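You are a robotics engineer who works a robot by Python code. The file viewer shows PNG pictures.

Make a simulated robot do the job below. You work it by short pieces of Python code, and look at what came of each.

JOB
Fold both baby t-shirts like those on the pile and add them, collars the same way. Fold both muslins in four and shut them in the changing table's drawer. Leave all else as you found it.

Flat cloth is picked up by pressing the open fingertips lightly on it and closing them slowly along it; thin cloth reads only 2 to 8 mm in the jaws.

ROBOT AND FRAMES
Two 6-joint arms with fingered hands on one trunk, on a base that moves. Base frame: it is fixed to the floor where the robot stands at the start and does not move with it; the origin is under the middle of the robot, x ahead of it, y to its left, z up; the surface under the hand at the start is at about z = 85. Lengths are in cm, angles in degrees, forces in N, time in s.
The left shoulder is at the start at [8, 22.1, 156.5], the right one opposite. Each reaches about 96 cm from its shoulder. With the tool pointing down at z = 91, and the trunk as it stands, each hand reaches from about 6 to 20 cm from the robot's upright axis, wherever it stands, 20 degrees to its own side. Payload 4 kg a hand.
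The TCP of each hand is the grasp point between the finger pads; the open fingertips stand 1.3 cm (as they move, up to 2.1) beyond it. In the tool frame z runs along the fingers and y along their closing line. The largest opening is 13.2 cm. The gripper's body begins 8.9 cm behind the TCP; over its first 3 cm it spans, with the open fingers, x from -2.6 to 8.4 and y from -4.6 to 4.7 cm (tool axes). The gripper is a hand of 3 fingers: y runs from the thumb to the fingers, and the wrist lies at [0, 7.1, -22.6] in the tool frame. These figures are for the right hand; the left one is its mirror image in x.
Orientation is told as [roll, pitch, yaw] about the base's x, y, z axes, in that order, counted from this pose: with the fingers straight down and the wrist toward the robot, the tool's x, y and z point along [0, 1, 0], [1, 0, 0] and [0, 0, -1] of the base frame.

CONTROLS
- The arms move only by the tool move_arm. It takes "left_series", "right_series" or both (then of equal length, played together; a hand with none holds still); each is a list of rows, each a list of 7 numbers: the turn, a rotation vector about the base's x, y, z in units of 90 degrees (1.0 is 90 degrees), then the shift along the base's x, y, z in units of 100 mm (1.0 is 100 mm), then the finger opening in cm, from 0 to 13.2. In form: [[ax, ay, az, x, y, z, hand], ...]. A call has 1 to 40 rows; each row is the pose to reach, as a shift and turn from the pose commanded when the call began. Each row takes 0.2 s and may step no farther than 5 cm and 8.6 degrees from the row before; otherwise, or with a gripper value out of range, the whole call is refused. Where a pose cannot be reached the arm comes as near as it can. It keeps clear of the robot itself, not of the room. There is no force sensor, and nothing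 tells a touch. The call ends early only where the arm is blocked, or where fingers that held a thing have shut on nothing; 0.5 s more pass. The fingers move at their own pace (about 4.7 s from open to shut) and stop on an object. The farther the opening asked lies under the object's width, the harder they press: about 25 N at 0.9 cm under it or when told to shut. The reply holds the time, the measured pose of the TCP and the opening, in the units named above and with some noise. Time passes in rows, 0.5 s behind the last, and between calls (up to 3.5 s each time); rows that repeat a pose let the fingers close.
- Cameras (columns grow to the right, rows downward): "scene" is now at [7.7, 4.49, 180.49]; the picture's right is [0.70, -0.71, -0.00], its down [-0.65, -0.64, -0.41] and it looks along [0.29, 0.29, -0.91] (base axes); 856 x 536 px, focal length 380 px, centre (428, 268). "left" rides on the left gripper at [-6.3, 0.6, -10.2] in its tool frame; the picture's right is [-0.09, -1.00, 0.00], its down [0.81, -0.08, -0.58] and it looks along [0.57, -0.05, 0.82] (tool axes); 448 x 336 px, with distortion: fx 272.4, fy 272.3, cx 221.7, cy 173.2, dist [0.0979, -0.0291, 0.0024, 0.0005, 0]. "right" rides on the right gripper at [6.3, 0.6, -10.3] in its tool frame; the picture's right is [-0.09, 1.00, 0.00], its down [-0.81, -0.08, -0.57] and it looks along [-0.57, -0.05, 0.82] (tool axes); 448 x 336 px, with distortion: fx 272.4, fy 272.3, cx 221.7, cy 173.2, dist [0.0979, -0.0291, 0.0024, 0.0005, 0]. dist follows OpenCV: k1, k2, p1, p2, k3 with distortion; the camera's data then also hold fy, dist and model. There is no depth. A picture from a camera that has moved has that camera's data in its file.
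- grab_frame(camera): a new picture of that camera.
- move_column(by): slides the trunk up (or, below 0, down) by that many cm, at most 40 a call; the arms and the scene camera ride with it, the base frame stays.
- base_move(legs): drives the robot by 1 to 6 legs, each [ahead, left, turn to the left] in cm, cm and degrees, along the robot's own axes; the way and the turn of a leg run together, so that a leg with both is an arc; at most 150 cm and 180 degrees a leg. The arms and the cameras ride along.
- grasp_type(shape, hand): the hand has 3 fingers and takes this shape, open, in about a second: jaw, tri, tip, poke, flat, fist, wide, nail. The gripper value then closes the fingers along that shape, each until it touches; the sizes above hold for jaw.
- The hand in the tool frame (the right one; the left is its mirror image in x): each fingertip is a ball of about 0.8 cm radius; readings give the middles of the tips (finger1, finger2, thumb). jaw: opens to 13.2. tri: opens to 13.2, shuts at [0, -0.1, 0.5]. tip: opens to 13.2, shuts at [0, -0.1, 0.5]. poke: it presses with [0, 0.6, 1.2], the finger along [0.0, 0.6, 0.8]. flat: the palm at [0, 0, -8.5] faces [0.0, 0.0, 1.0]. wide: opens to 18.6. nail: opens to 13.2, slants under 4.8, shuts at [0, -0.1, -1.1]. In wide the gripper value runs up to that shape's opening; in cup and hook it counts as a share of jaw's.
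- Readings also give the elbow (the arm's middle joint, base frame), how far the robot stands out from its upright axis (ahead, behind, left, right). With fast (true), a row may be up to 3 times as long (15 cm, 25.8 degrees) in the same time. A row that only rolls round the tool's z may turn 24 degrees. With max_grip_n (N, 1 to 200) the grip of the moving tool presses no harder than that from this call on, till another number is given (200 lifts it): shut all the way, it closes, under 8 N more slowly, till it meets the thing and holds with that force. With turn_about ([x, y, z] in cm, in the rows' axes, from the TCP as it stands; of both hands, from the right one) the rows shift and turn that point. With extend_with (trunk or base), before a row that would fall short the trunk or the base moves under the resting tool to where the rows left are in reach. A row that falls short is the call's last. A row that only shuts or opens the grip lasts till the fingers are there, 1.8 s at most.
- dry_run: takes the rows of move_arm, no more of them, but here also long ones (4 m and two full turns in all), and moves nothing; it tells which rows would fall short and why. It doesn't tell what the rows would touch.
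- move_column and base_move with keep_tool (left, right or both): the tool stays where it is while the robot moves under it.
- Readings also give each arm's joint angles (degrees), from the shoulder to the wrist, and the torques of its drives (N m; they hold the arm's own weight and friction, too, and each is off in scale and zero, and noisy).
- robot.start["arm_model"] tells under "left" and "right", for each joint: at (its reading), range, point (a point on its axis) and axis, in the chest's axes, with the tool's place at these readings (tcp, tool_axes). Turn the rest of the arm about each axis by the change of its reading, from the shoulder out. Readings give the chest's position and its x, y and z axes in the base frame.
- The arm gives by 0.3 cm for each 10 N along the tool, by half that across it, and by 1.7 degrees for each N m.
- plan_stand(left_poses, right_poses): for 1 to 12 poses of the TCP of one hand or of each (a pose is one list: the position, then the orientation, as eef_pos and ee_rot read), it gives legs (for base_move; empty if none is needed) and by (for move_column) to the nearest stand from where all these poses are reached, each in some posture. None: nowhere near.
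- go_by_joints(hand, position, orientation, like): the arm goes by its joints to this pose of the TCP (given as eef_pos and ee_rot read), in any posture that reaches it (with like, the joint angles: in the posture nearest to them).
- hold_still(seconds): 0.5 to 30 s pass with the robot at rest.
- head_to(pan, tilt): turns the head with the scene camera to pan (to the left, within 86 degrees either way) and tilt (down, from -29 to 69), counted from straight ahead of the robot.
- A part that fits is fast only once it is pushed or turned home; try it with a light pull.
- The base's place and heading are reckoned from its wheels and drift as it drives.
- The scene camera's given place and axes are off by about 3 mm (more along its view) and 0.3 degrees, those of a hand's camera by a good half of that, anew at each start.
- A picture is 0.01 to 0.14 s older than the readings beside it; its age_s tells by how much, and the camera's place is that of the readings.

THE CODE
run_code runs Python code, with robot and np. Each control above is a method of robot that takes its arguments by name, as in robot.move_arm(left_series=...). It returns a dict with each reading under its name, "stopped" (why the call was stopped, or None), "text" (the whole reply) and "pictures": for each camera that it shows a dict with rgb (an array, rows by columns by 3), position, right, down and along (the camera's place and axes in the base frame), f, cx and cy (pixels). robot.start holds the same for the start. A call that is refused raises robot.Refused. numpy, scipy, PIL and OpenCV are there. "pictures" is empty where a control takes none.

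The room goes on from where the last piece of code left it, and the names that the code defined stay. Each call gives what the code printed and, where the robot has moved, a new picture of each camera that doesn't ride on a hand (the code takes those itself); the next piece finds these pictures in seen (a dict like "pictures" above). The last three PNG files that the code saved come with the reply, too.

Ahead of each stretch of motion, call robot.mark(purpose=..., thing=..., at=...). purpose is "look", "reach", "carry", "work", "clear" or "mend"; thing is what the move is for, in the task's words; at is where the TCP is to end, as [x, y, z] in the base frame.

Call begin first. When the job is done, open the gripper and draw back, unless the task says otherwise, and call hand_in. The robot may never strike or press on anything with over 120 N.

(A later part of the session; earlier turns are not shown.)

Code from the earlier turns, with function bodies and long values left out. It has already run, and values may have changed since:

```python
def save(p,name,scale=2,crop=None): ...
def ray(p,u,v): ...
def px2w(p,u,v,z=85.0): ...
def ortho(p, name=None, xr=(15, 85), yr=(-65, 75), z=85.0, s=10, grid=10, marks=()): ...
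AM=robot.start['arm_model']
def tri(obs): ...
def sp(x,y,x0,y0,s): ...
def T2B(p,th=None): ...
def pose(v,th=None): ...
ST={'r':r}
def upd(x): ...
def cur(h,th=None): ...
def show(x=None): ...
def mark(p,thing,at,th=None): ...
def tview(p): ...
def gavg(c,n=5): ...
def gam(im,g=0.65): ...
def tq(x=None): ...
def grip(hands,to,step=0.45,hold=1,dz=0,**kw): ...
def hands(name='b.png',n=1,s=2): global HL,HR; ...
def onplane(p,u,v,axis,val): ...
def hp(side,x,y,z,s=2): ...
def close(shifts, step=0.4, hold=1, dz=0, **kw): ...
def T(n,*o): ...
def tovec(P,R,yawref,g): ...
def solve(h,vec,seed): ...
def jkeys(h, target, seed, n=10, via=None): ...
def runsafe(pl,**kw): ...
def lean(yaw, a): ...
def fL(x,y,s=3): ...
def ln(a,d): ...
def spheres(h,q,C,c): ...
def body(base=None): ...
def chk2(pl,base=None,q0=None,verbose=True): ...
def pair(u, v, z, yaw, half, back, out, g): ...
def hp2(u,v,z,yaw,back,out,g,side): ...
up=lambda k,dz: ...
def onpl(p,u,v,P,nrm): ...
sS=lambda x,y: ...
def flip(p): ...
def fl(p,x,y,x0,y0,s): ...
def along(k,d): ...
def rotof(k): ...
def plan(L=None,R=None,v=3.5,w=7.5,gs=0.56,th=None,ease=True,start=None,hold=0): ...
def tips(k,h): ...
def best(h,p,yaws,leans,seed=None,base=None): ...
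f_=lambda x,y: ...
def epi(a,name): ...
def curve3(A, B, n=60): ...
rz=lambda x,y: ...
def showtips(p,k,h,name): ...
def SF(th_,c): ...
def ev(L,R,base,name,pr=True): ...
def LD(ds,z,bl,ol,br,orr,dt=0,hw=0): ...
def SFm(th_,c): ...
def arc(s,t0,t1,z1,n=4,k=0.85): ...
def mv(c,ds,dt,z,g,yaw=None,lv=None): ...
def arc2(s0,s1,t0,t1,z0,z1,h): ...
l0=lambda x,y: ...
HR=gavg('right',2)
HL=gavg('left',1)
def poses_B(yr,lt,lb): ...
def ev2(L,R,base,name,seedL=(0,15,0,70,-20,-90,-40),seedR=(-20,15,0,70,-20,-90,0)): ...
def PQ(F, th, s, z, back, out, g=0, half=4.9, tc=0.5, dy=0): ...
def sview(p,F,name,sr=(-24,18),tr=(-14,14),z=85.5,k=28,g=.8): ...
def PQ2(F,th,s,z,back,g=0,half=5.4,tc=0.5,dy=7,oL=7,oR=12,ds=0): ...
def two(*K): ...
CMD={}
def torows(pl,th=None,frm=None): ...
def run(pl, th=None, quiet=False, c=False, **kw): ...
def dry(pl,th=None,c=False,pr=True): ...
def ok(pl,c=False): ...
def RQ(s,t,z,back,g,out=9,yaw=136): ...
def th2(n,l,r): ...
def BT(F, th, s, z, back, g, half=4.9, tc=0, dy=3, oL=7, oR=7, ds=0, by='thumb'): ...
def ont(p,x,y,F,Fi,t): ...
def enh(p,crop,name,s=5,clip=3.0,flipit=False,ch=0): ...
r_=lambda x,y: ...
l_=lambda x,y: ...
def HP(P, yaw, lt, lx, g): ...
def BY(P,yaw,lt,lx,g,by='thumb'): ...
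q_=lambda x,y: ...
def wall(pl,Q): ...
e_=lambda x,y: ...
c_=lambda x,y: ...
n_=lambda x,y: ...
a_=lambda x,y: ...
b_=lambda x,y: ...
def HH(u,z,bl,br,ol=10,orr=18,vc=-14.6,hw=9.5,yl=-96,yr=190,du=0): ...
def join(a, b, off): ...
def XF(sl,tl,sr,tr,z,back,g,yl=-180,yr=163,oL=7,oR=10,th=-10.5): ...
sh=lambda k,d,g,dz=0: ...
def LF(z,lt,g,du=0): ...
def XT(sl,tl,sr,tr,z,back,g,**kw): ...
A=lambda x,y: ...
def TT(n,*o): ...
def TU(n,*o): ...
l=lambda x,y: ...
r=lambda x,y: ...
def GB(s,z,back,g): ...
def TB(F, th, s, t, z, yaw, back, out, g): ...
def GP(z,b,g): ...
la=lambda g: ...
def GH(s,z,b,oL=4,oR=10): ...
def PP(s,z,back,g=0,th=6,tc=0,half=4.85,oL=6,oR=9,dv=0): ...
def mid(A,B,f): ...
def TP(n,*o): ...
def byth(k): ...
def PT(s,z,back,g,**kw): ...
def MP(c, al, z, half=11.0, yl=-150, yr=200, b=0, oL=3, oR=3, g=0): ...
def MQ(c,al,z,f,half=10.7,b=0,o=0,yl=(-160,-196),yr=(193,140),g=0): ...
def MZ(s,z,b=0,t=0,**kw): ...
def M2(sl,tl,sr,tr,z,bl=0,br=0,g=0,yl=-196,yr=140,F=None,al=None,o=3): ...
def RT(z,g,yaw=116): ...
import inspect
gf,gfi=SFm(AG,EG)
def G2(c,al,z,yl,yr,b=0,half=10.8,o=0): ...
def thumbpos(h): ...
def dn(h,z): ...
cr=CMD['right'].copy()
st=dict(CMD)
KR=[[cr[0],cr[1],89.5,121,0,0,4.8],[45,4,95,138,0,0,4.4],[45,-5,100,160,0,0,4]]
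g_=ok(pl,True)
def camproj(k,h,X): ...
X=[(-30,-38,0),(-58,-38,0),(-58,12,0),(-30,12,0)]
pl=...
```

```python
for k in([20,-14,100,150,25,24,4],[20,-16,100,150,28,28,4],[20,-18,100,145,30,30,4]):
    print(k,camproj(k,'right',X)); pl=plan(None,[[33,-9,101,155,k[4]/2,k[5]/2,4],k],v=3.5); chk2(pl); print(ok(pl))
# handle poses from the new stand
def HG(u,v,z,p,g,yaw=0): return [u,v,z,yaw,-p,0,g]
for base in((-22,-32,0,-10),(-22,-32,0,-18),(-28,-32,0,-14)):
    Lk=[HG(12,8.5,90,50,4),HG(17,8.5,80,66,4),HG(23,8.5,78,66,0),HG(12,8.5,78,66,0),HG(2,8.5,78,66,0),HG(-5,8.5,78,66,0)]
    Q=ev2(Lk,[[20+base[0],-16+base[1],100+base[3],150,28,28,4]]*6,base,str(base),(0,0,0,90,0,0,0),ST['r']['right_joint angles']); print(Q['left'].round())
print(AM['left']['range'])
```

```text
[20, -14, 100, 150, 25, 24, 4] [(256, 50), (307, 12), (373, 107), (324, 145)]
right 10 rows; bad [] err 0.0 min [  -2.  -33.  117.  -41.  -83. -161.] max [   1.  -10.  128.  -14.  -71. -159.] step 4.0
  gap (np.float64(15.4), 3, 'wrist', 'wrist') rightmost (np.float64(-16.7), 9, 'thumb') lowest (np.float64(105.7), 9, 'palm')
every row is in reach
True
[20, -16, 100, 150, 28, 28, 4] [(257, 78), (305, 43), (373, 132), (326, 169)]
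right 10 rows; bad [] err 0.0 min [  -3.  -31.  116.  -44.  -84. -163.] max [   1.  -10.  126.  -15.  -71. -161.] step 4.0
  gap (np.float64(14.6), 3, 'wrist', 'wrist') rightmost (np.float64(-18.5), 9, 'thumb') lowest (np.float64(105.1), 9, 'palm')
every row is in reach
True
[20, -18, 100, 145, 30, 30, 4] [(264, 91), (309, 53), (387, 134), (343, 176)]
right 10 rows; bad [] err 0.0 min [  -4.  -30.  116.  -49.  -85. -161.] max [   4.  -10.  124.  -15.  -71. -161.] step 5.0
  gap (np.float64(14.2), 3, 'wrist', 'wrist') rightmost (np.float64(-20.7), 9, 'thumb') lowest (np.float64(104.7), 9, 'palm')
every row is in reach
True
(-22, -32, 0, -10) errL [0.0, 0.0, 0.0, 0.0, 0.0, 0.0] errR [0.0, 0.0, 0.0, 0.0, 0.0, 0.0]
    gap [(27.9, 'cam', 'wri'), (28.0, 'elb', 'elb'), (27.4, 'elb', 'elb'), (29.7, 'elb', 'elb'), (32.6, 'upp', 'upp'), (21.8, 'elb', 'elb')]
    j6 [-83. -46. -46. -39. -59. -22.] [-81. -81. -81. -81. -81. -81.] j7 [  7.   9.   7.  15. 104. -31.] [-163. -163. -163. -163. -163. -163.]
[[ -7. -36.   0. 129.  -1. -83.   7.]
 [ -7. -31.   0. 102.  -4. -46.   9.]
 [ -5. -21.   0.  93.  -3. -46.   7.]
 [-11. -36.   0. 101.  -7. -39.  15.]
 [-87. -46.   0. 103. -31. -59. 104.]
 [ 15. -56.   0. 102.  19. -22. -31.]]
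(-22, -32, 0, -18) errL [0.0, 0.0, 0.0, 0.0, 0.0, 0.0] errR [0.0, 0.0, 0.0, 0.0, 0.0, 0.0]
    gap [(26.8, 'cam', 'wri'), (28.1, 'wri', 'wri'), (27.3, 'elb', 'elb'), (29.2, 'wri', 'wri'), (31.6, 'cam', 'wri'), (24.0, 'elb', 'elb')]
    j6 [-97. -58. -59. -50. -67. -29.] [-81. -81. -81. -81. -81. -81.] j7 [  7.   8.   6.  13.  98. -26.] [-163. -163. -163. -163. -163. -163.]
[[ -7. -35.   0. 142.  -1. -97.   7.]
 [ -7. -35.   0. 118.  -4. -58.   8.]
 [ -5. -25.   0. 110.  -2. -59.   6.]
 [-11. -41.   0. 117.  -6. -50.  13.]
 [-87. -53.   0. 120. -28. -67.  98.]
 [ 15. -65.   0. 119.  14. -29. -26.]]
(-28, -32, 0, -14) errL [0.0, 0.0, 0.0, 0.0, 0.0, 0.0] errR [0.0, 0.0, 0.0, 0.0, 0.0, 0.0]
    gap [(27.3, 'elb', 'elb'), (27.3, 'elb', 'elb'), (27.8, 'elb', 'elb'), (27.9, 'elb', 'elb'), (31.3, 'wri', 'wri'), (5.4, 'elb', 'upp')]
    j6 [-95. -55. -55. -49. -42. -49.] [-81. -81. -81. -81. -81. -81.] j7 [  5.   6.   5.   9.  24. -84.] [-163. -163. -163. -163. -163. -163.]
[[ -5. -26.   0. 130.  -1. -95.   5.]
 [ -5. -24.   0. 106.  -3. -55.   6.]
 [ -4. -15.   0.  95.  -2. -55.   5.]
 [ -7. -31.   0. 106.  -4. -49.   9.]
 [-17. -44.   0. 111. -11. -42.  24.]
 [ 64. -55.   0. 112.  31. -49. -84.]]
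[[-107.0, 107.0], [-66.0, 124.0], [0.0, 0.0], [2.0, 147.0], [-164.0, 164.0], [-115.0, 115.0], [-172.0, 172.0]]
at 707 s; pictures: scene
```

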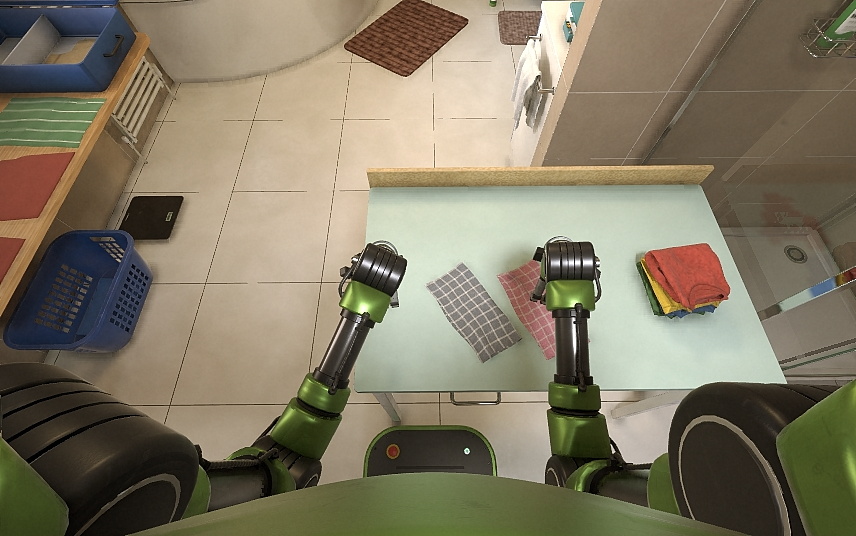

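```python
pL=plan([[43,33,101,-115,-10,0,4],[41,36,101,-55,-28,0,4],[39,37,100,0,-48,0,4]],None,v=3.5,w=8)
pR=plan(None,[[33,-9,101,155,14,14,4],[20,-16,100,150,28,28,4]],v=2.5,w=4)
pl=join(pL,pR,0); Q=chk2(pl); g_=ok(pl); print(g_)
if g_:
    mark('reach','drawer handle',[39,37,100]); x=run(pl); hands('h.png',2); ortho(HR,'a.png',(-110,30),(-90,60),0,6,10)
```

```text
left 24 rows; bad [] err 0.0 min [ -28.  -26.  112.  -46. -114. -144.] max [-15.  -6. 125.  -2. -74.  14.] step 8.0
right 24 rows; bad [] err 0.0 min [  -3.  -31.  116.  -44.  -84. -163.] max [   1.   -9.  126.  -14.  -70. -161.] step 3.0
  gap (np.float64(13.1), 5, 'wrist', 'wrist') rightmost (np.float64(-18.5), 23, 'thumb') lowest (np.float64(103.9), 23, 'palm')
every row is in reach
True
t 713.2 stopped: None chest [ -1.6  20.5 154.2]
  left [ 39.03  37.02  99.98  -0.07 -47.7   -0.17] w 3.82 q [-15.4, -25.7, 0.0, 124.8, -2.2, -91.7, 15.0]
  right [ 19.88 -15.95 100.04 149.99  27.85  27.95] w 4.03 q [1.5, -32.1, 0.0, 125.5, -44.2, -80.7, -162.7]
at 713 s; pictures: scene, h.png, a.png
```

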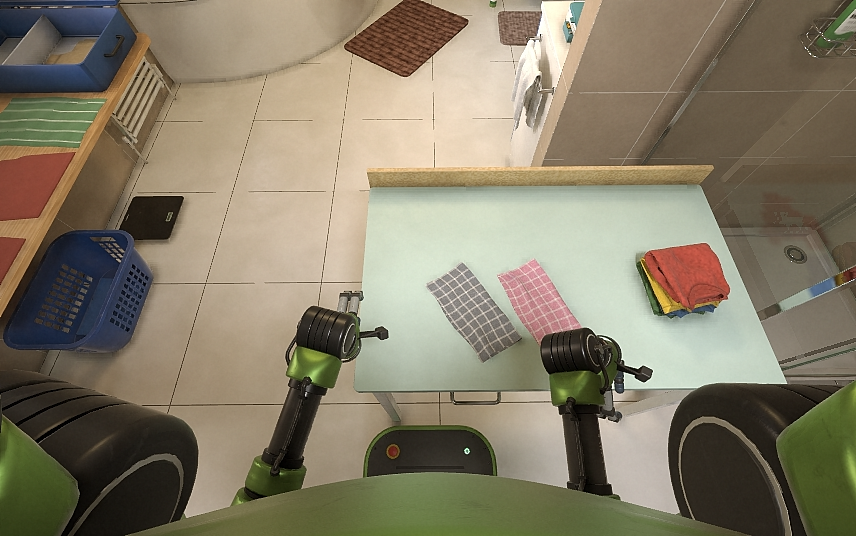

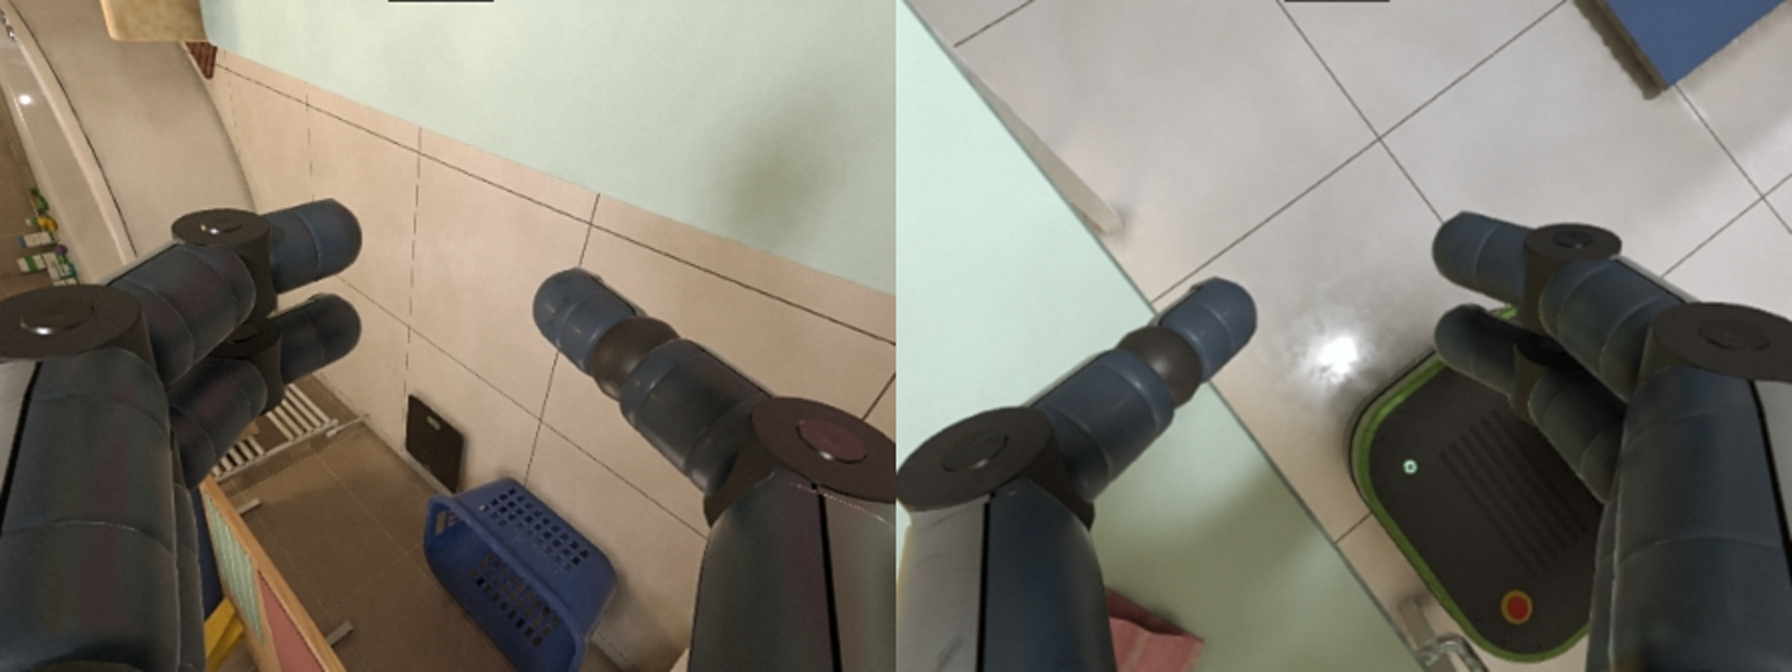

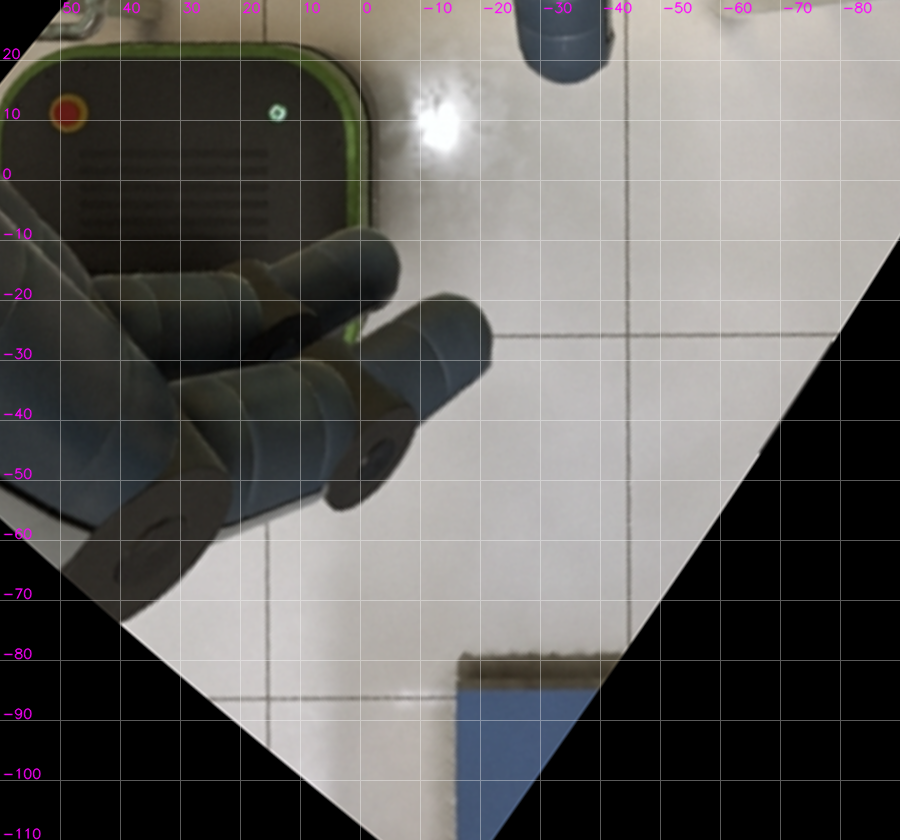

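```python
def PR(c,th,z,half=4.6,yl=None,yr=None,b=0,o=0,g=0):
    yl=180+th if yl is None else yl; yr=180+th if yr is None else yr
    return MP(c,th,z,half,yl-360,yr,b,o,o,g)
for base in((-26.5,-27.5,0,-10),(-26.5,-31,0,-12),(-22,-29,0,-8)):
    print('=====',base)
    Lk=[HG(17,8.5,80,66,4),HG(23,8.5,78,66,0),HG(12,8.5,78,66,0),HG(2,8.5,78,60,0),HG(-3,8.5,78,55,0)]
    Q=ev2(Lk,[[20+base[0],-16+base[1],100+base[3],150,28,28,4]]*5,base,'handle',(0,0,0,90,0,0,0),ST['r']['right_joint angles']); print(Q['left'][:,0].round())
    K=[PR((36.4,-13.7),22,86.3,yl=200,yr=188,o=4),PR((36.4,-13.7),22,110,yl=200,yr=185,o=4,b=8),PR(gf(8.3,-11.4),30,86.3,yl=205,yr=195,o=4),PR(gf(8.3,-11.4),30,110,yl=205,yr=192,o=4,b=8)]
    ev2(*two(*K),base,'strips',(-20,0,0,70,0,-60,-150),(20,0,0,70,0,-60,-150))
    K=[PR((8,0),0,110,o=4,b=8),PR((8,0),0,95,o=4),PR((19,0),0,83,o=4,b=10),PR((9,0),0,75,o=4),PR((8,16),0,110,o=4,b=8),PR((19,16),0,83,o=4,b=10),PR((9,16),0,75,o=4)]
    ev2(*two(*K),base,'drawer',(-20,0,0,70,0,-60,-150),(20,0,0,70,0,-60,-150))
```

```text
===== (-26.5, -27.5, 0, -10)
handle errL [0.0, 0.0, 0.0, 0.0, 0.0] errR [0.0, 0.0, 0.0, 0.0, 0.0]
    gap [(25.4, 'wri', 'wri'), (26.6, 'wri', 'wri'), (26.7, 'wri', 'wri'), (28.8, 'wri', 'for'), (28.9, 'wri', 'for')]
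    j6 [-50. -49. -46. -53. -60.] [-82. -82. -82. -82. -82.] j7 [23. 18. 31. 54. 72.] [-163. -163. -163. -163. -163.]
[-18. -14. -24. -45. -65.]
strips errL [0.0, 0.0, 0.0, 0.0] errR [2.2, 0.4, 0.0, 0.0]
    gap [(-2.8, 'wri', 'wri'), (-3.9, 'wri', 'wri'), (-3.2, 'wri', 'wri'), (-4.0, 'wri', 'wri')]
    j6 [-62. -89. -62. -90.] [-53. -82. -46. -77.] j7 [-123. -139. -137. -150.] [-172. -172. -166. -165.]
drawer errL [4.6, 0.0, 0.0, 0.0, 8.4, 10.9, 13.5] errR [0.0, 0.0, 0.0, 0.0, 0.0, 0.0, 0.0]
    gap [(-2.8, 'wri', 'wri'), (-2.2, 'wri', 'wri'), (-2.1, 'wri', 'wri'), (-1.5, 'wri', 'wri'), (-0.5, 'wri', 'wri'), (-0.1, 'wri', 'wri'), (0.2, 'fin', 'fin')]
    j6 [-96. -74. -43. -41. -97. -46. -45.] [-102.  -84.  -53.  -53. -102.  -59.  -59.] j7 [-161. -157. -155. -149. -172. -172. -172.] [-146. -136. -128. -119. -135. -111. -103.]
===== (-26.5, -31, 0, -12)
handle errL [0.0, 0.0, 0.0, 0.0, 0.0] errR [0.0, 0.0, 0.0, 0.0, 0.0]
    gap [(28.0, 'elb', 'elb'), (27.9, 'elb', 'elb'), (28.8, 'wri', 'wri'), (30.6, 'wri', 'wri'), (30.9, 'wri', 'elb')]
    j6 [-52. -51. -46. -49. -55.] [-82. -82. -82. -82. -82.] j7 [10.  8. 15. 30. 50.] [-163. -163. -163. -163. -163.]
[ -9.  -7. -11. -24. -44.]
strips errL [0.0, 0.0, 0.0, 0.0] errR [0.4, 0.0, 0.0, 0.0]
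    gap [(-3.2, 'wri', 'wri'), (-4.1, 'wri', 'wri'), (-3.5, 'wri', 'wri'), (-4.2, 'wri', 'wri')]
    j6 [-65. -91. -63. -92.] [-56. -84. -47. -78.] j7 [-129. -144. -143. -154.] [-172. -170. -162. -162.]
drawer errL [7.1, 0.0, 0.0, 0.0, 8.9, 13.2, 16.2] errR [0.0, 0.0, 0.0, 0.0, 0.0, 0.0, 0.0]
    gap [(-1.6, 'wri', 'wri'), (-2.2, 'wri', 'wri'), (-2.0, 'wri', 'wri'), (-1.6, 'wri', 'wri'), (-0.1, 'wri', 'wri'), (0.2, 'fin', 'fin'), (0.2, 'fin', 'fin')]
    j6 [ -99.  -76.  -45.  -42. -104.  -52.  -53.] [-106.  -89.  -58.  -58. -103.  -61.  -61.] j7 [-168. -166. -165. -161. -172. -172. -172.] [-146. -134. -126. -118. -134. -110. -102.]
===== (-22, -29, 0, -8)
handle errL [0.0, 0.0, 0.0, 0.0, 0.0] errR [0.0, 0.0, 0.0, 0.0, 0.0]
    gap [(27.8, 'wri', 'wri'), (28.2, 'wri', 'wri'), (29.8, 'wri', 'wri'), (31.6, 'wri', 'elb'), (30.3, 'wri', 'for')]
    j6 [-45. -44. -40. -54. -66.] [-82. -82. -82. -82. -82.] j7 [ 24.  18.  37.  81. 114.] [-163. -163. -163. -163. -163.]
[ -18.  -13.  -26.  -69. -107.]
strips errL [0.0, 0.0, 0.0, 0.0] errR [0.9, 0.0, 0.0, 0.0]
    gap [(-2.9, 'wri', 'wri'), (-3.9, 'wri', 'wri'), (-3.3, 'wri', 'wri'), (-4.1, 'wri', 'wri')]
    j6 [-63. -91. -60. -90.] [-53. -83. -47. -78.] j7 [-123. -139. -138. -150.] [-172. -171. -161. -162.]
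drawer errL [8.5, 0.0, 0.0, 0.0, 12.1, 14.7, 18.5] errR [0.0, 0.0, 0.0, 0.0, 0.0, 0.0, 0.0]
    gap [(-1.3, 'wri', 'wri'), (-1.9, 'wri', 'wri'), (-1.7, 'wri', 'wri'), (-1.0, 'wri', 'wri'), (0.7, 'wri', 'wri'), (0.1, 'fin', 'fin'), (-0.6, 'fin', 'pal')]
    j6 [-88. -67. -39. -36. -93. -45. -46.] [-103.  -84.  -54.  -55. -103.  -61.  -60.] j7 [-158. -155. -154. -145. -172. -172. -172.] [-139. -127. -119. -109. -129. -104.  -95.]
at 713 s; pictures: none, as the robot has not moved
```

```python
mark('reach','drawer handle',[12.5,9.5,90])
x=upd(robot.base_move(legs=[[-26.6,-27.4,0]])); print(x['stopped'],x['robot x, y, heading'])
x=upd(robot.move_column(by=-10)); show(x)
for h in('left','right'): CMD[h]=np.array(cur(h))
p=gavg('scene',4); S1=p; save(p,'s.png',3,(220,130,640,460)); ortho(p,'o.png',(5,70),(-35,45),85.2,12,5); hands('h.png',2)
```

```text
None [-23.54, -16.18, 20.9]
t 718.0 stopped: None chest [-27.6  -6.6 144.2]
  left [ 12.96  10.05  90.     0.21 -47.8   -0.03] w 3.82 q [-15.2, -25.7, 0.0, 124.8, -1.9, -91.5, 14.8]
  right [ -6.05 -42.98  90.08 150.18  27.71  27.96] w 4.03 q [1.6, -32.1, 0.0, 125.5, -44.2, -80.7, -162.9]
at 718 s; pictures: scene, s.png, o.png, h.png
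```

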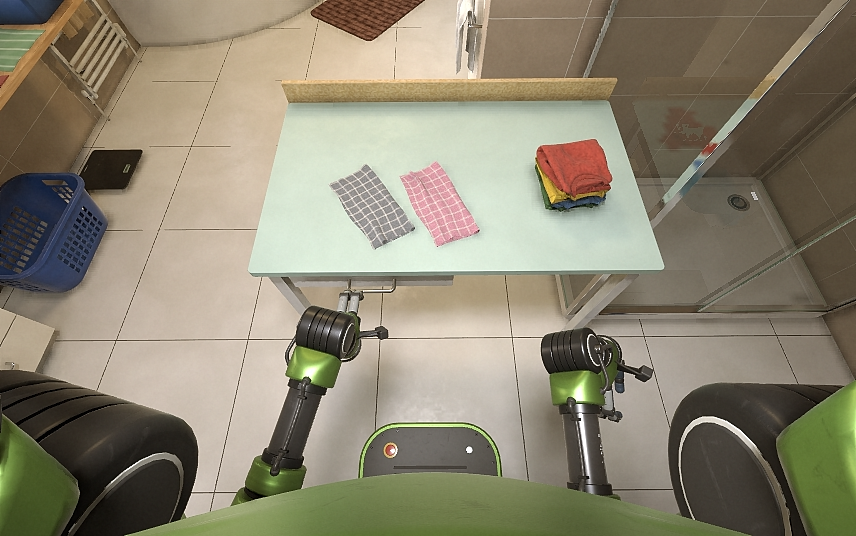

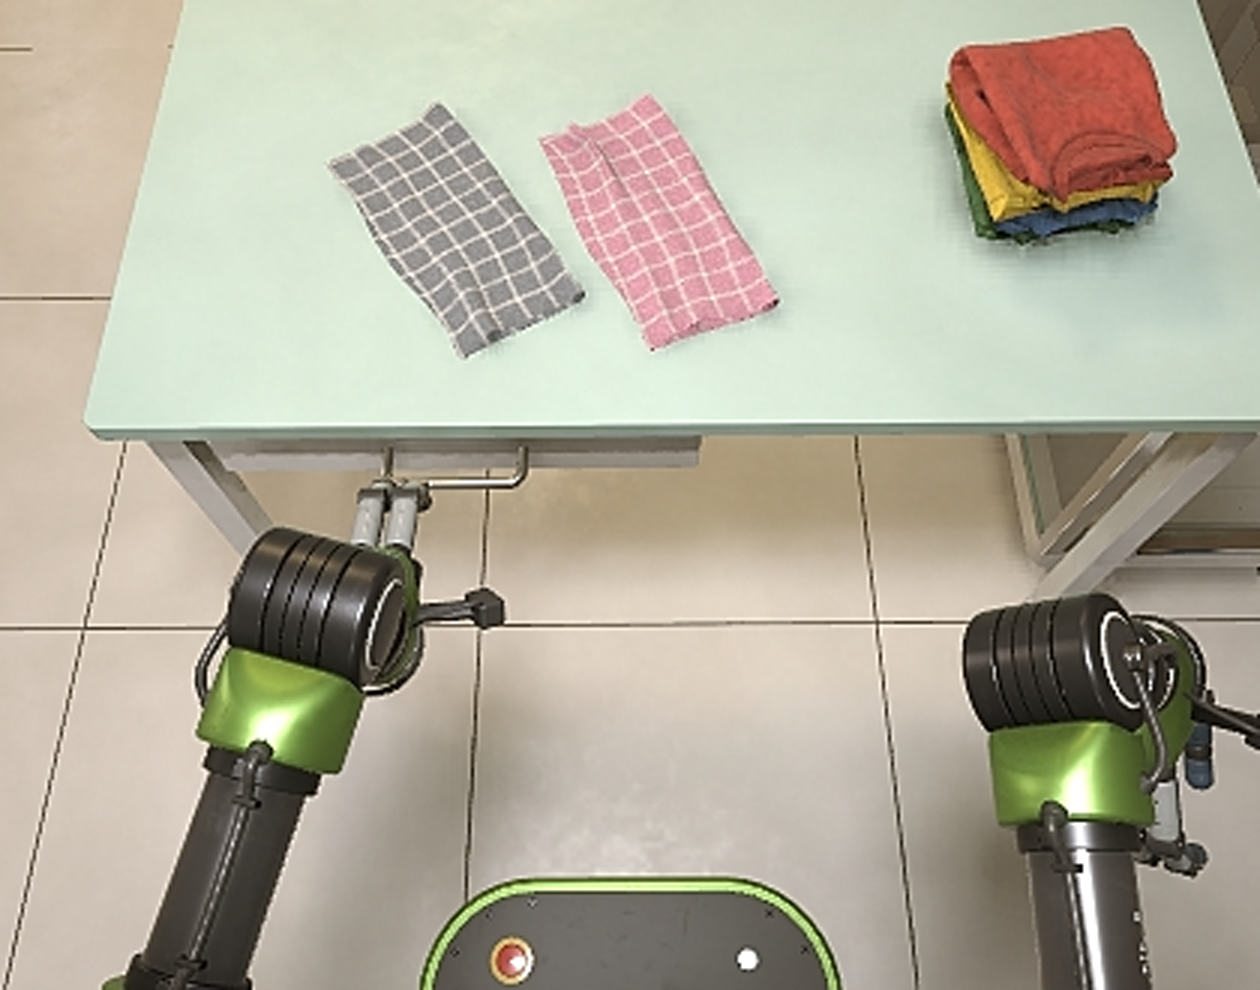

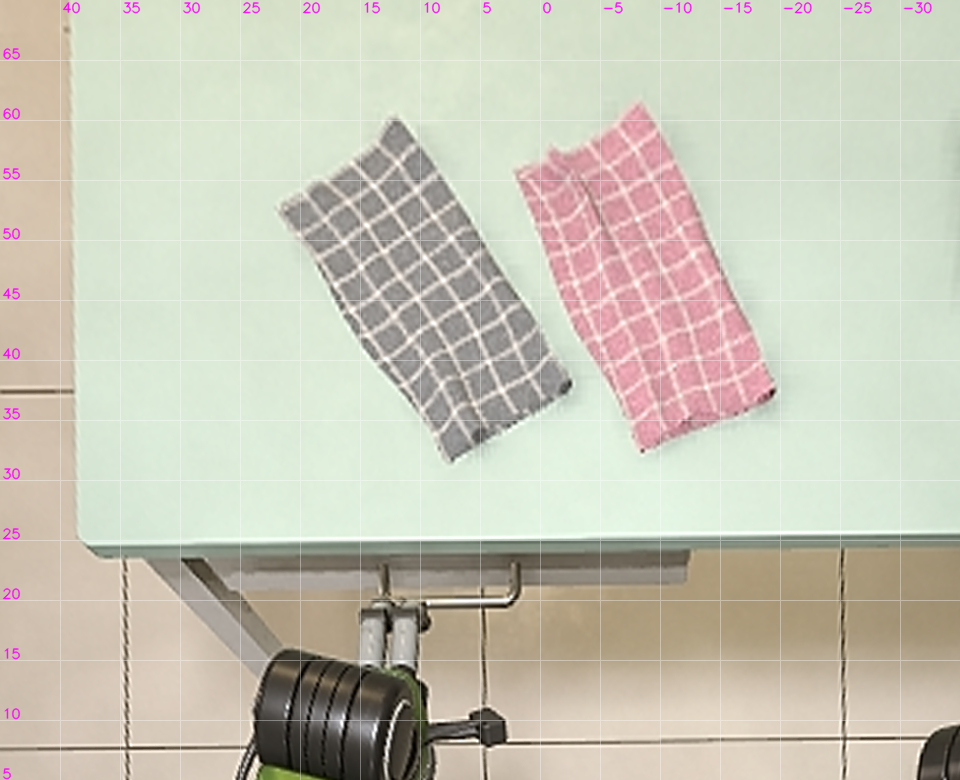

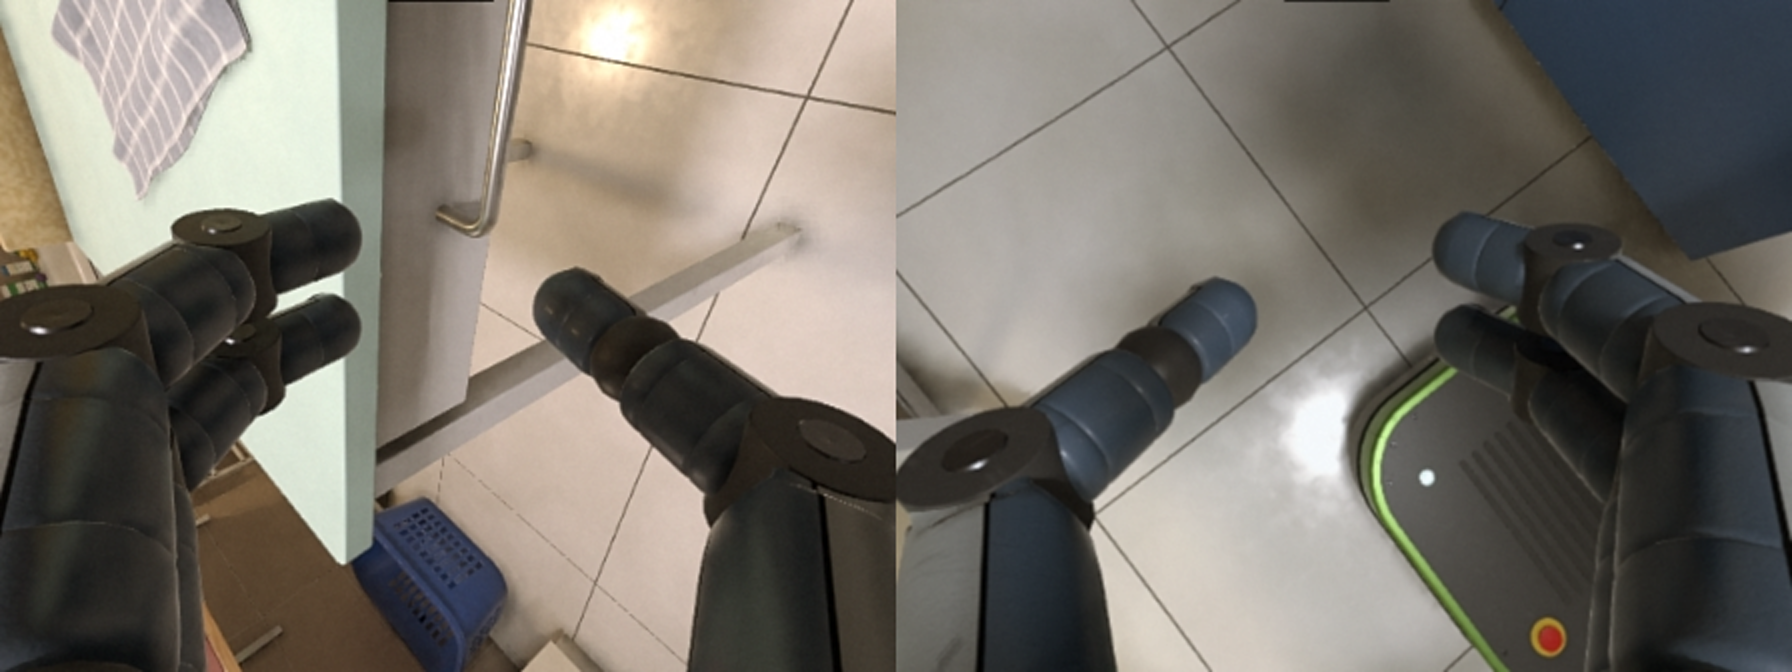

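```python
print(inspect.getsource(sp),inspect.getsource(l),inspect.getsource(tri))
s_=lambda x,y:(S1,*sp(x,y,220,130,3))
TU('att L',l(440,213),s_(388,450)); TU('corner L',l(484,231),s_(386,486)); TU('front bottom left',l(466,402),s_(228,470)); TU('table corner',l(343,562),s_(86,422))
save(HL,'a.png',5,(170,0,300,220)); save(S1,'b.png',10,(285,262,465,305))
```

```text
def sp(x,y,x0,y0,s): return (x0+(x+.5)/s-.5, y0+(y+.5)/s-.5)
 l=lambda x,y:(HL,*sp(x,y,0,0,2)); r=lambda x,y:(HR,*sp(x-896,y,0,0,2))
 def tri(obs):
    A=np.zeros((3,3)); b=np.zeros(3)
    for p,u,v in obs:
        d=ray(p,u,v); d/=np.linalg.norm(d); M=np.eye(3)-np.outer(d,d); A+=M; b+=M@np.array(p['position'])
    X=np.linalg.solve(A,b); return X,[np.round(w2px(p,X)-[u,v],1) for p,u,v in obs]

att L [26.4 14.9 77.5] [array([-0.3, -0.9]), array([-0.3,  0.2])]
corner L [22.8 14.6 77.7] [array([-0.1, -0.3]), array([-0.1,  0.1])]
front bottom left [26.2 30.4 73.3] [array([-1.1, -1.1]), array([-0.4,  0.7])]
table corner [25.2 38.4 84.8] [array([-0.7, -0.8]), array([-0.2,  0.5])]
at 718 s; pictures: a.png, b.png
```

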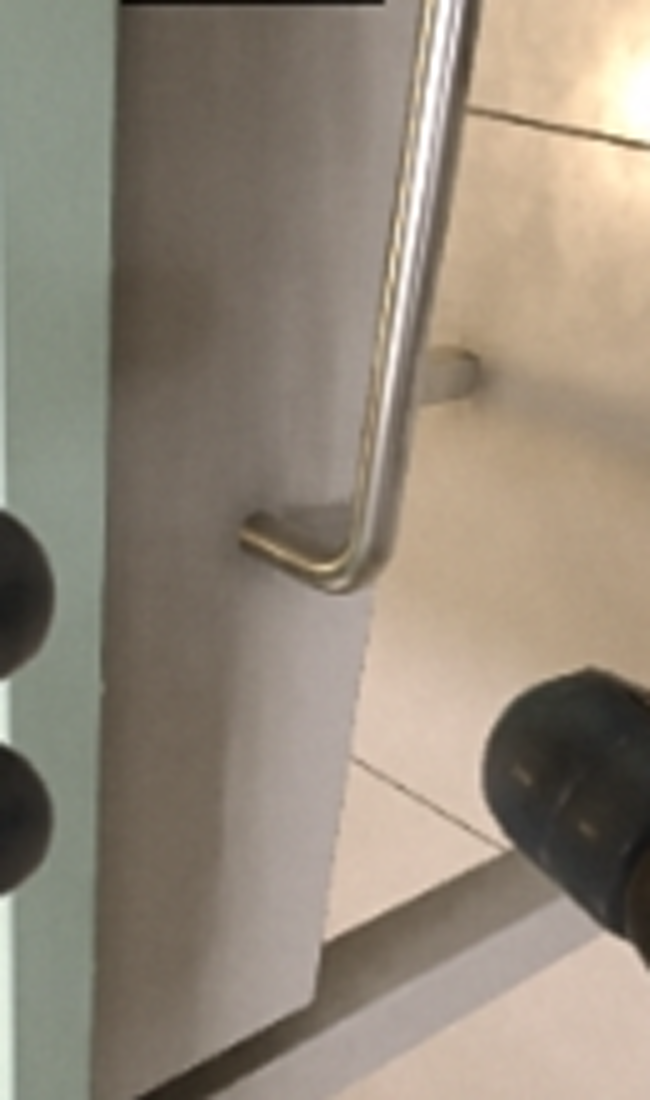

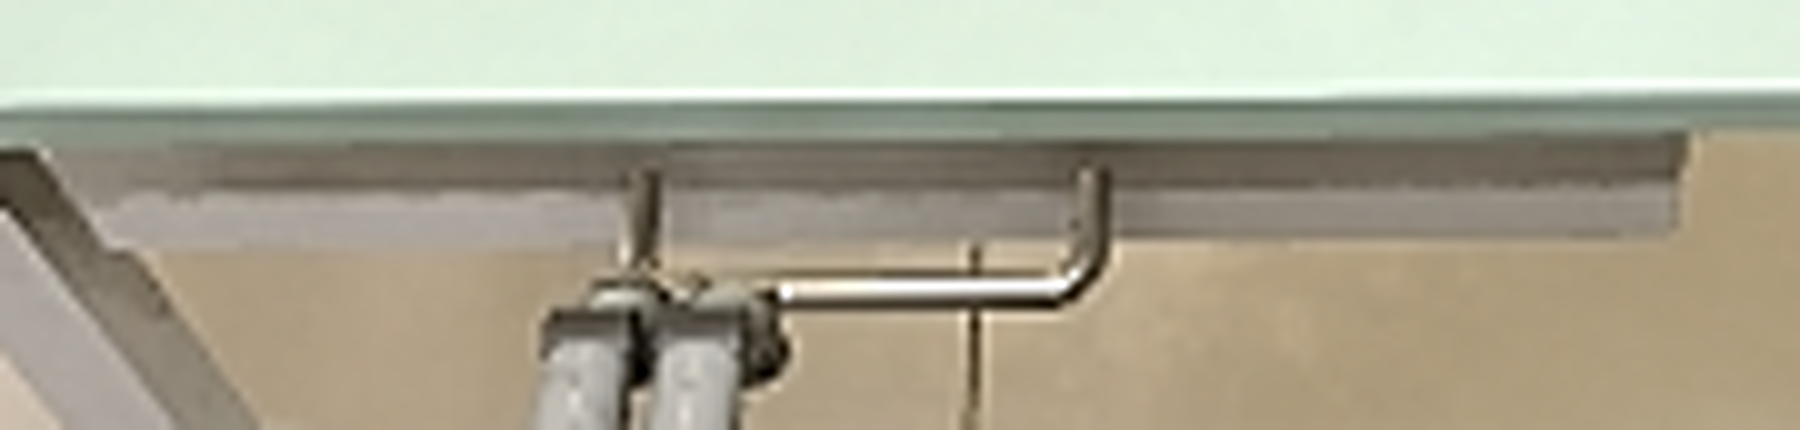

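```python
b_=lambda x,y:sp(x,y,285,262,10); a_=lambda x,y:sp(x,y,170,0,5)
for z in(77.2,77.7,78.2):
    print(z,'scene bar',px2w(S1,*b_(800,291),z).round(2),px2w(S1,*b_(1040,289),z).round(2),'att',px2w(S1,*b_(1093,178),z).round(2),px2w(S1,*b_(643,180),z).round(2),'L bar',px2w(HL,*a_(448,10),z).round(2),px2w(HL,*a_(380,480),z).round(2))
print('bottom',px2w(S1,*b_(1675,237),73.3).round(1),px2w(S1,*b_(105,250),73.3).round(1))
print('edge',px2w(S1,*b_(100,106),85).round(2),px2w(S1,*b_(1750,92),85).round(2),px2w(HL,*a_(2,10),85).round(2),px2w(HL,*a_(10,1000),85).round(2))
print(px2w(S1,655,263,85).round(1), px2w(S1,283,101,85).round(1), px2w(S1,609,99,85).round(1))
```

```text
77.2 scene bar [23.41 10.45 77.2 ] [23.5   4.12 77.2 ] att [26.78  2.87 77.2 ] [26.65 14.92 77.2 ] L bar [23.26  5.19 77.2 ] [23.17 12.8  77.2 ]
77.7 scene bar [23.18 10.35 77.7 ] [23.28  4.06 77.7 ] att [26.53  2.82 77.7 ] [26.4  14.81 77.7 ] L bar [22.82  5.16 77.7 ] [22.74 12.58 77.7 ]
78.2 scene bar [22.96 10.26 78.2 ] [23.05  4.   78.2 ] att [26.28  2.77 78.2 ] [26.16 14.69 78.2 ] L bar [22.39  5.12 78.2 ] [22.31 12.36 78.2 ]
bottom [ 27.  -12.9  73.3] [26.3 30.5 73.3]
edge [24.79 26.75 85.  ] [ 25.41 -14.11  85.  ] [24.33  5.54 85.  ] [24.57 23.33 85.  ]
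[ 27.9 -63.2  85. ] [87.2 41.1 85. ] [ 88.8 -64.9  85. ]
at 718 s; pictures: none, as the robot has not moved
```

```python
def HB(u,v,z,p,g,d=0.6):
    # the bar (u,v,z) lies d behind the TCP along the tool
    return [u+d*np.sin(np.radians(p)),v,z-d*np.cos(np.radians(p)),0.8,-p,-0.014*p,g]
K=[HB(14.5,9.2,83,66,3.6),HB(18,8.8,78.7,77,3.4),HB(22.9,8.8,77.6,78,3.3)]
pl=plan(K,None,v=2.4,w=7); Q=chk2(pl); g_=ok(pl); print(g_)
if g_:
    mark('reach','drawer handle',K[-1]); x=run(pl); tq(); hands('h.png',2)
    p=gavg('scene',2); save(p,'b.png',6,(285,240,465,340))
```

```text
left 10 rows; bad [] err 0.0 min [-22. -28.  79. -24. -86.  15.] max [-16. -14. 122.  -3. -30.  37.] step 11.0
  gap (np.float64(24.2), 1, 'wrist', 'wrist') rightmost (np.float64(-45.6), 9, 'thumb') lowest (999,)
every row is in reach
True
t 720.4 stopped: None chest [-27.6  -6.6 144.2]
  left [ 23.49   8.84  77.47   0.8  -77.79  -0.93] w 3.28 q [-17.5, -14.5, 0.0, 79.7, -21.5, -30.5, 33.1]
  right [ -6.04 -42.99  90.02 150.19  27.76  28.04] w 4.03 q [1.6, -32.1, 0.0, 125.4, -44.2, -80.6, -162.8]
    left tq [1.0, 3.59, 0.21, 8.7, -0.2, 0.64, 0.06] tips [[-1.13, 2.48, 0.59], [1.18, 2.54, 0.59], [-0.03, -2.46, 0.4]]
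    right tq [-0.48, -1.51, -0.35, 7.4, -0.73, 0.0, -0.08] tips [[1.17, 2.74, 0.47], [-1.16, 2.78, 0.55], [0.01, -2.91, 0.36]]
at 720 s; pictures: scene, h.png, b.png
```

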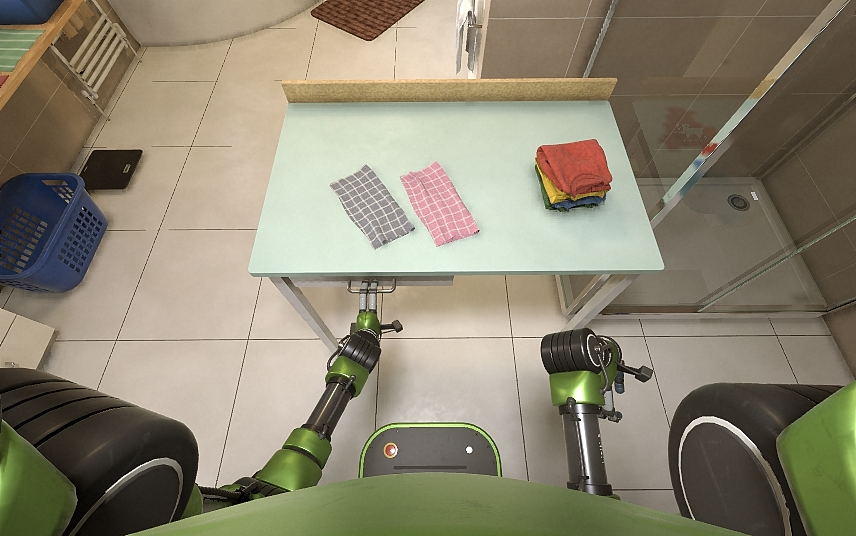

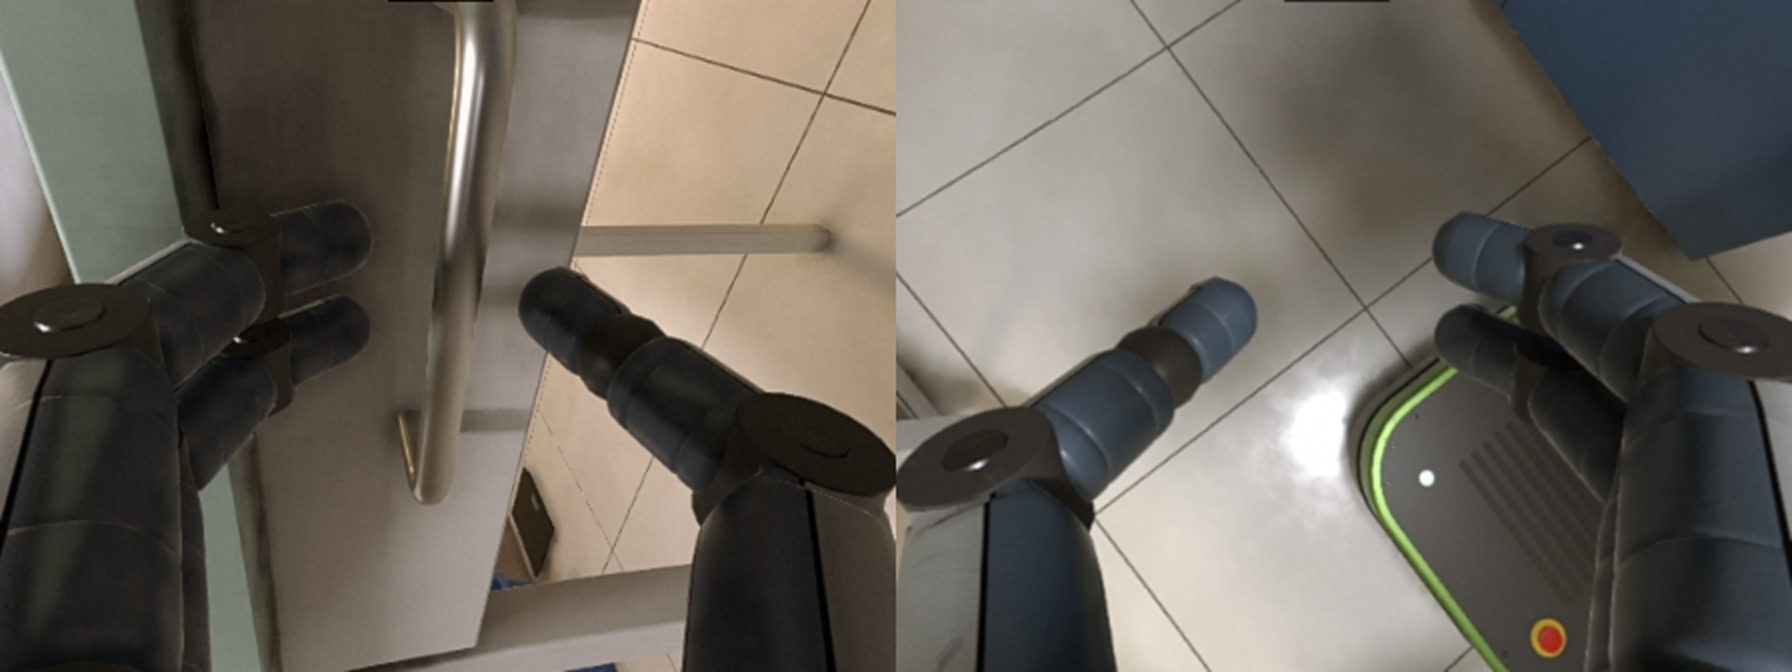

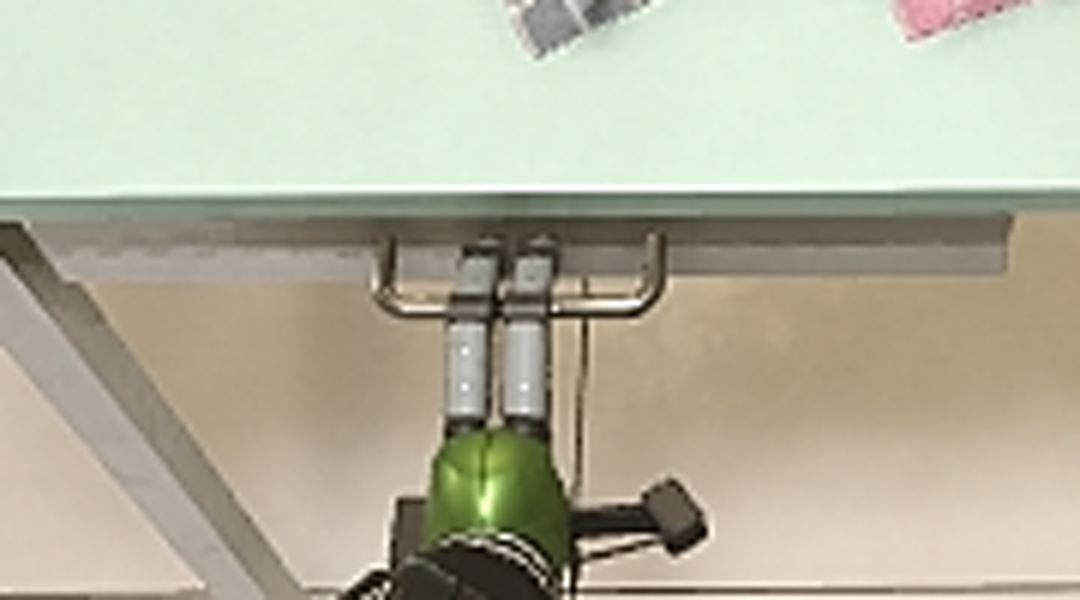

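```python
for u0 in(22.8,23.1):
    for px in((462,250),(478,120),(440,400)):
        d=ray(HL,*sp(*px,0,0,2)); o=np.array(HL['position']); print(u0,(o+d*(u0-o[0])/d[0]).round(2),end=' ')
    print()
ZB=77.45
p1=plan([HB(22.9,8.8,ZB,78,0)],None,gs=.6,ease=False,hold=1)
mark('work','drawer',HB(5,8.55,ZB,64,0)); x=run(p1,max_grip_n=30); tq(); hands('h.png',1)
```

```text
22.8 [22.8   7.   77.49] 22.8 [22.8   4.68 77.5 ] 22.8 [22.8  10.82 77.55] 
23.1 [23.1   7.15 77.4 ] 23.1 [23.1   4.75 77.41] 23.1 [23.1  11.09 77.46] 
t 723.8 stopped: None chest [-27.5  -6.6 144.2]
  left [ 23.56   8.83  77.15   0.87 -78.19  -1.08] w 0.72 q [-17.6, -14.2, 0.0, 78.6, -22.7, -29.4, 34.4]
  right [ -5.96 -42.97  90.02 150.19  27.76  28.04] w 4.03 q [1.6, -32.1, 0.0, 125.5, -44.2, -80.6, -162.8]
    left tq [0.13, 4.67, 0.49, 13.53, -0.68, 2.39, 0.12] tips [[-1.16, 0.19, -0.03], [1.19, 0.2, 0.11], [0.0, -0.35, 0.0]]
    right tq [-0.32, -1.65, -0.26, 8.11, -0.74, 0.14, -0.08] tips [[1.17, 2.74, 0.47], [-1.16, 2.78, 0.55], [0.01, -2.91, 0.36]]
at 724 s; pictures: scene, h.png
```

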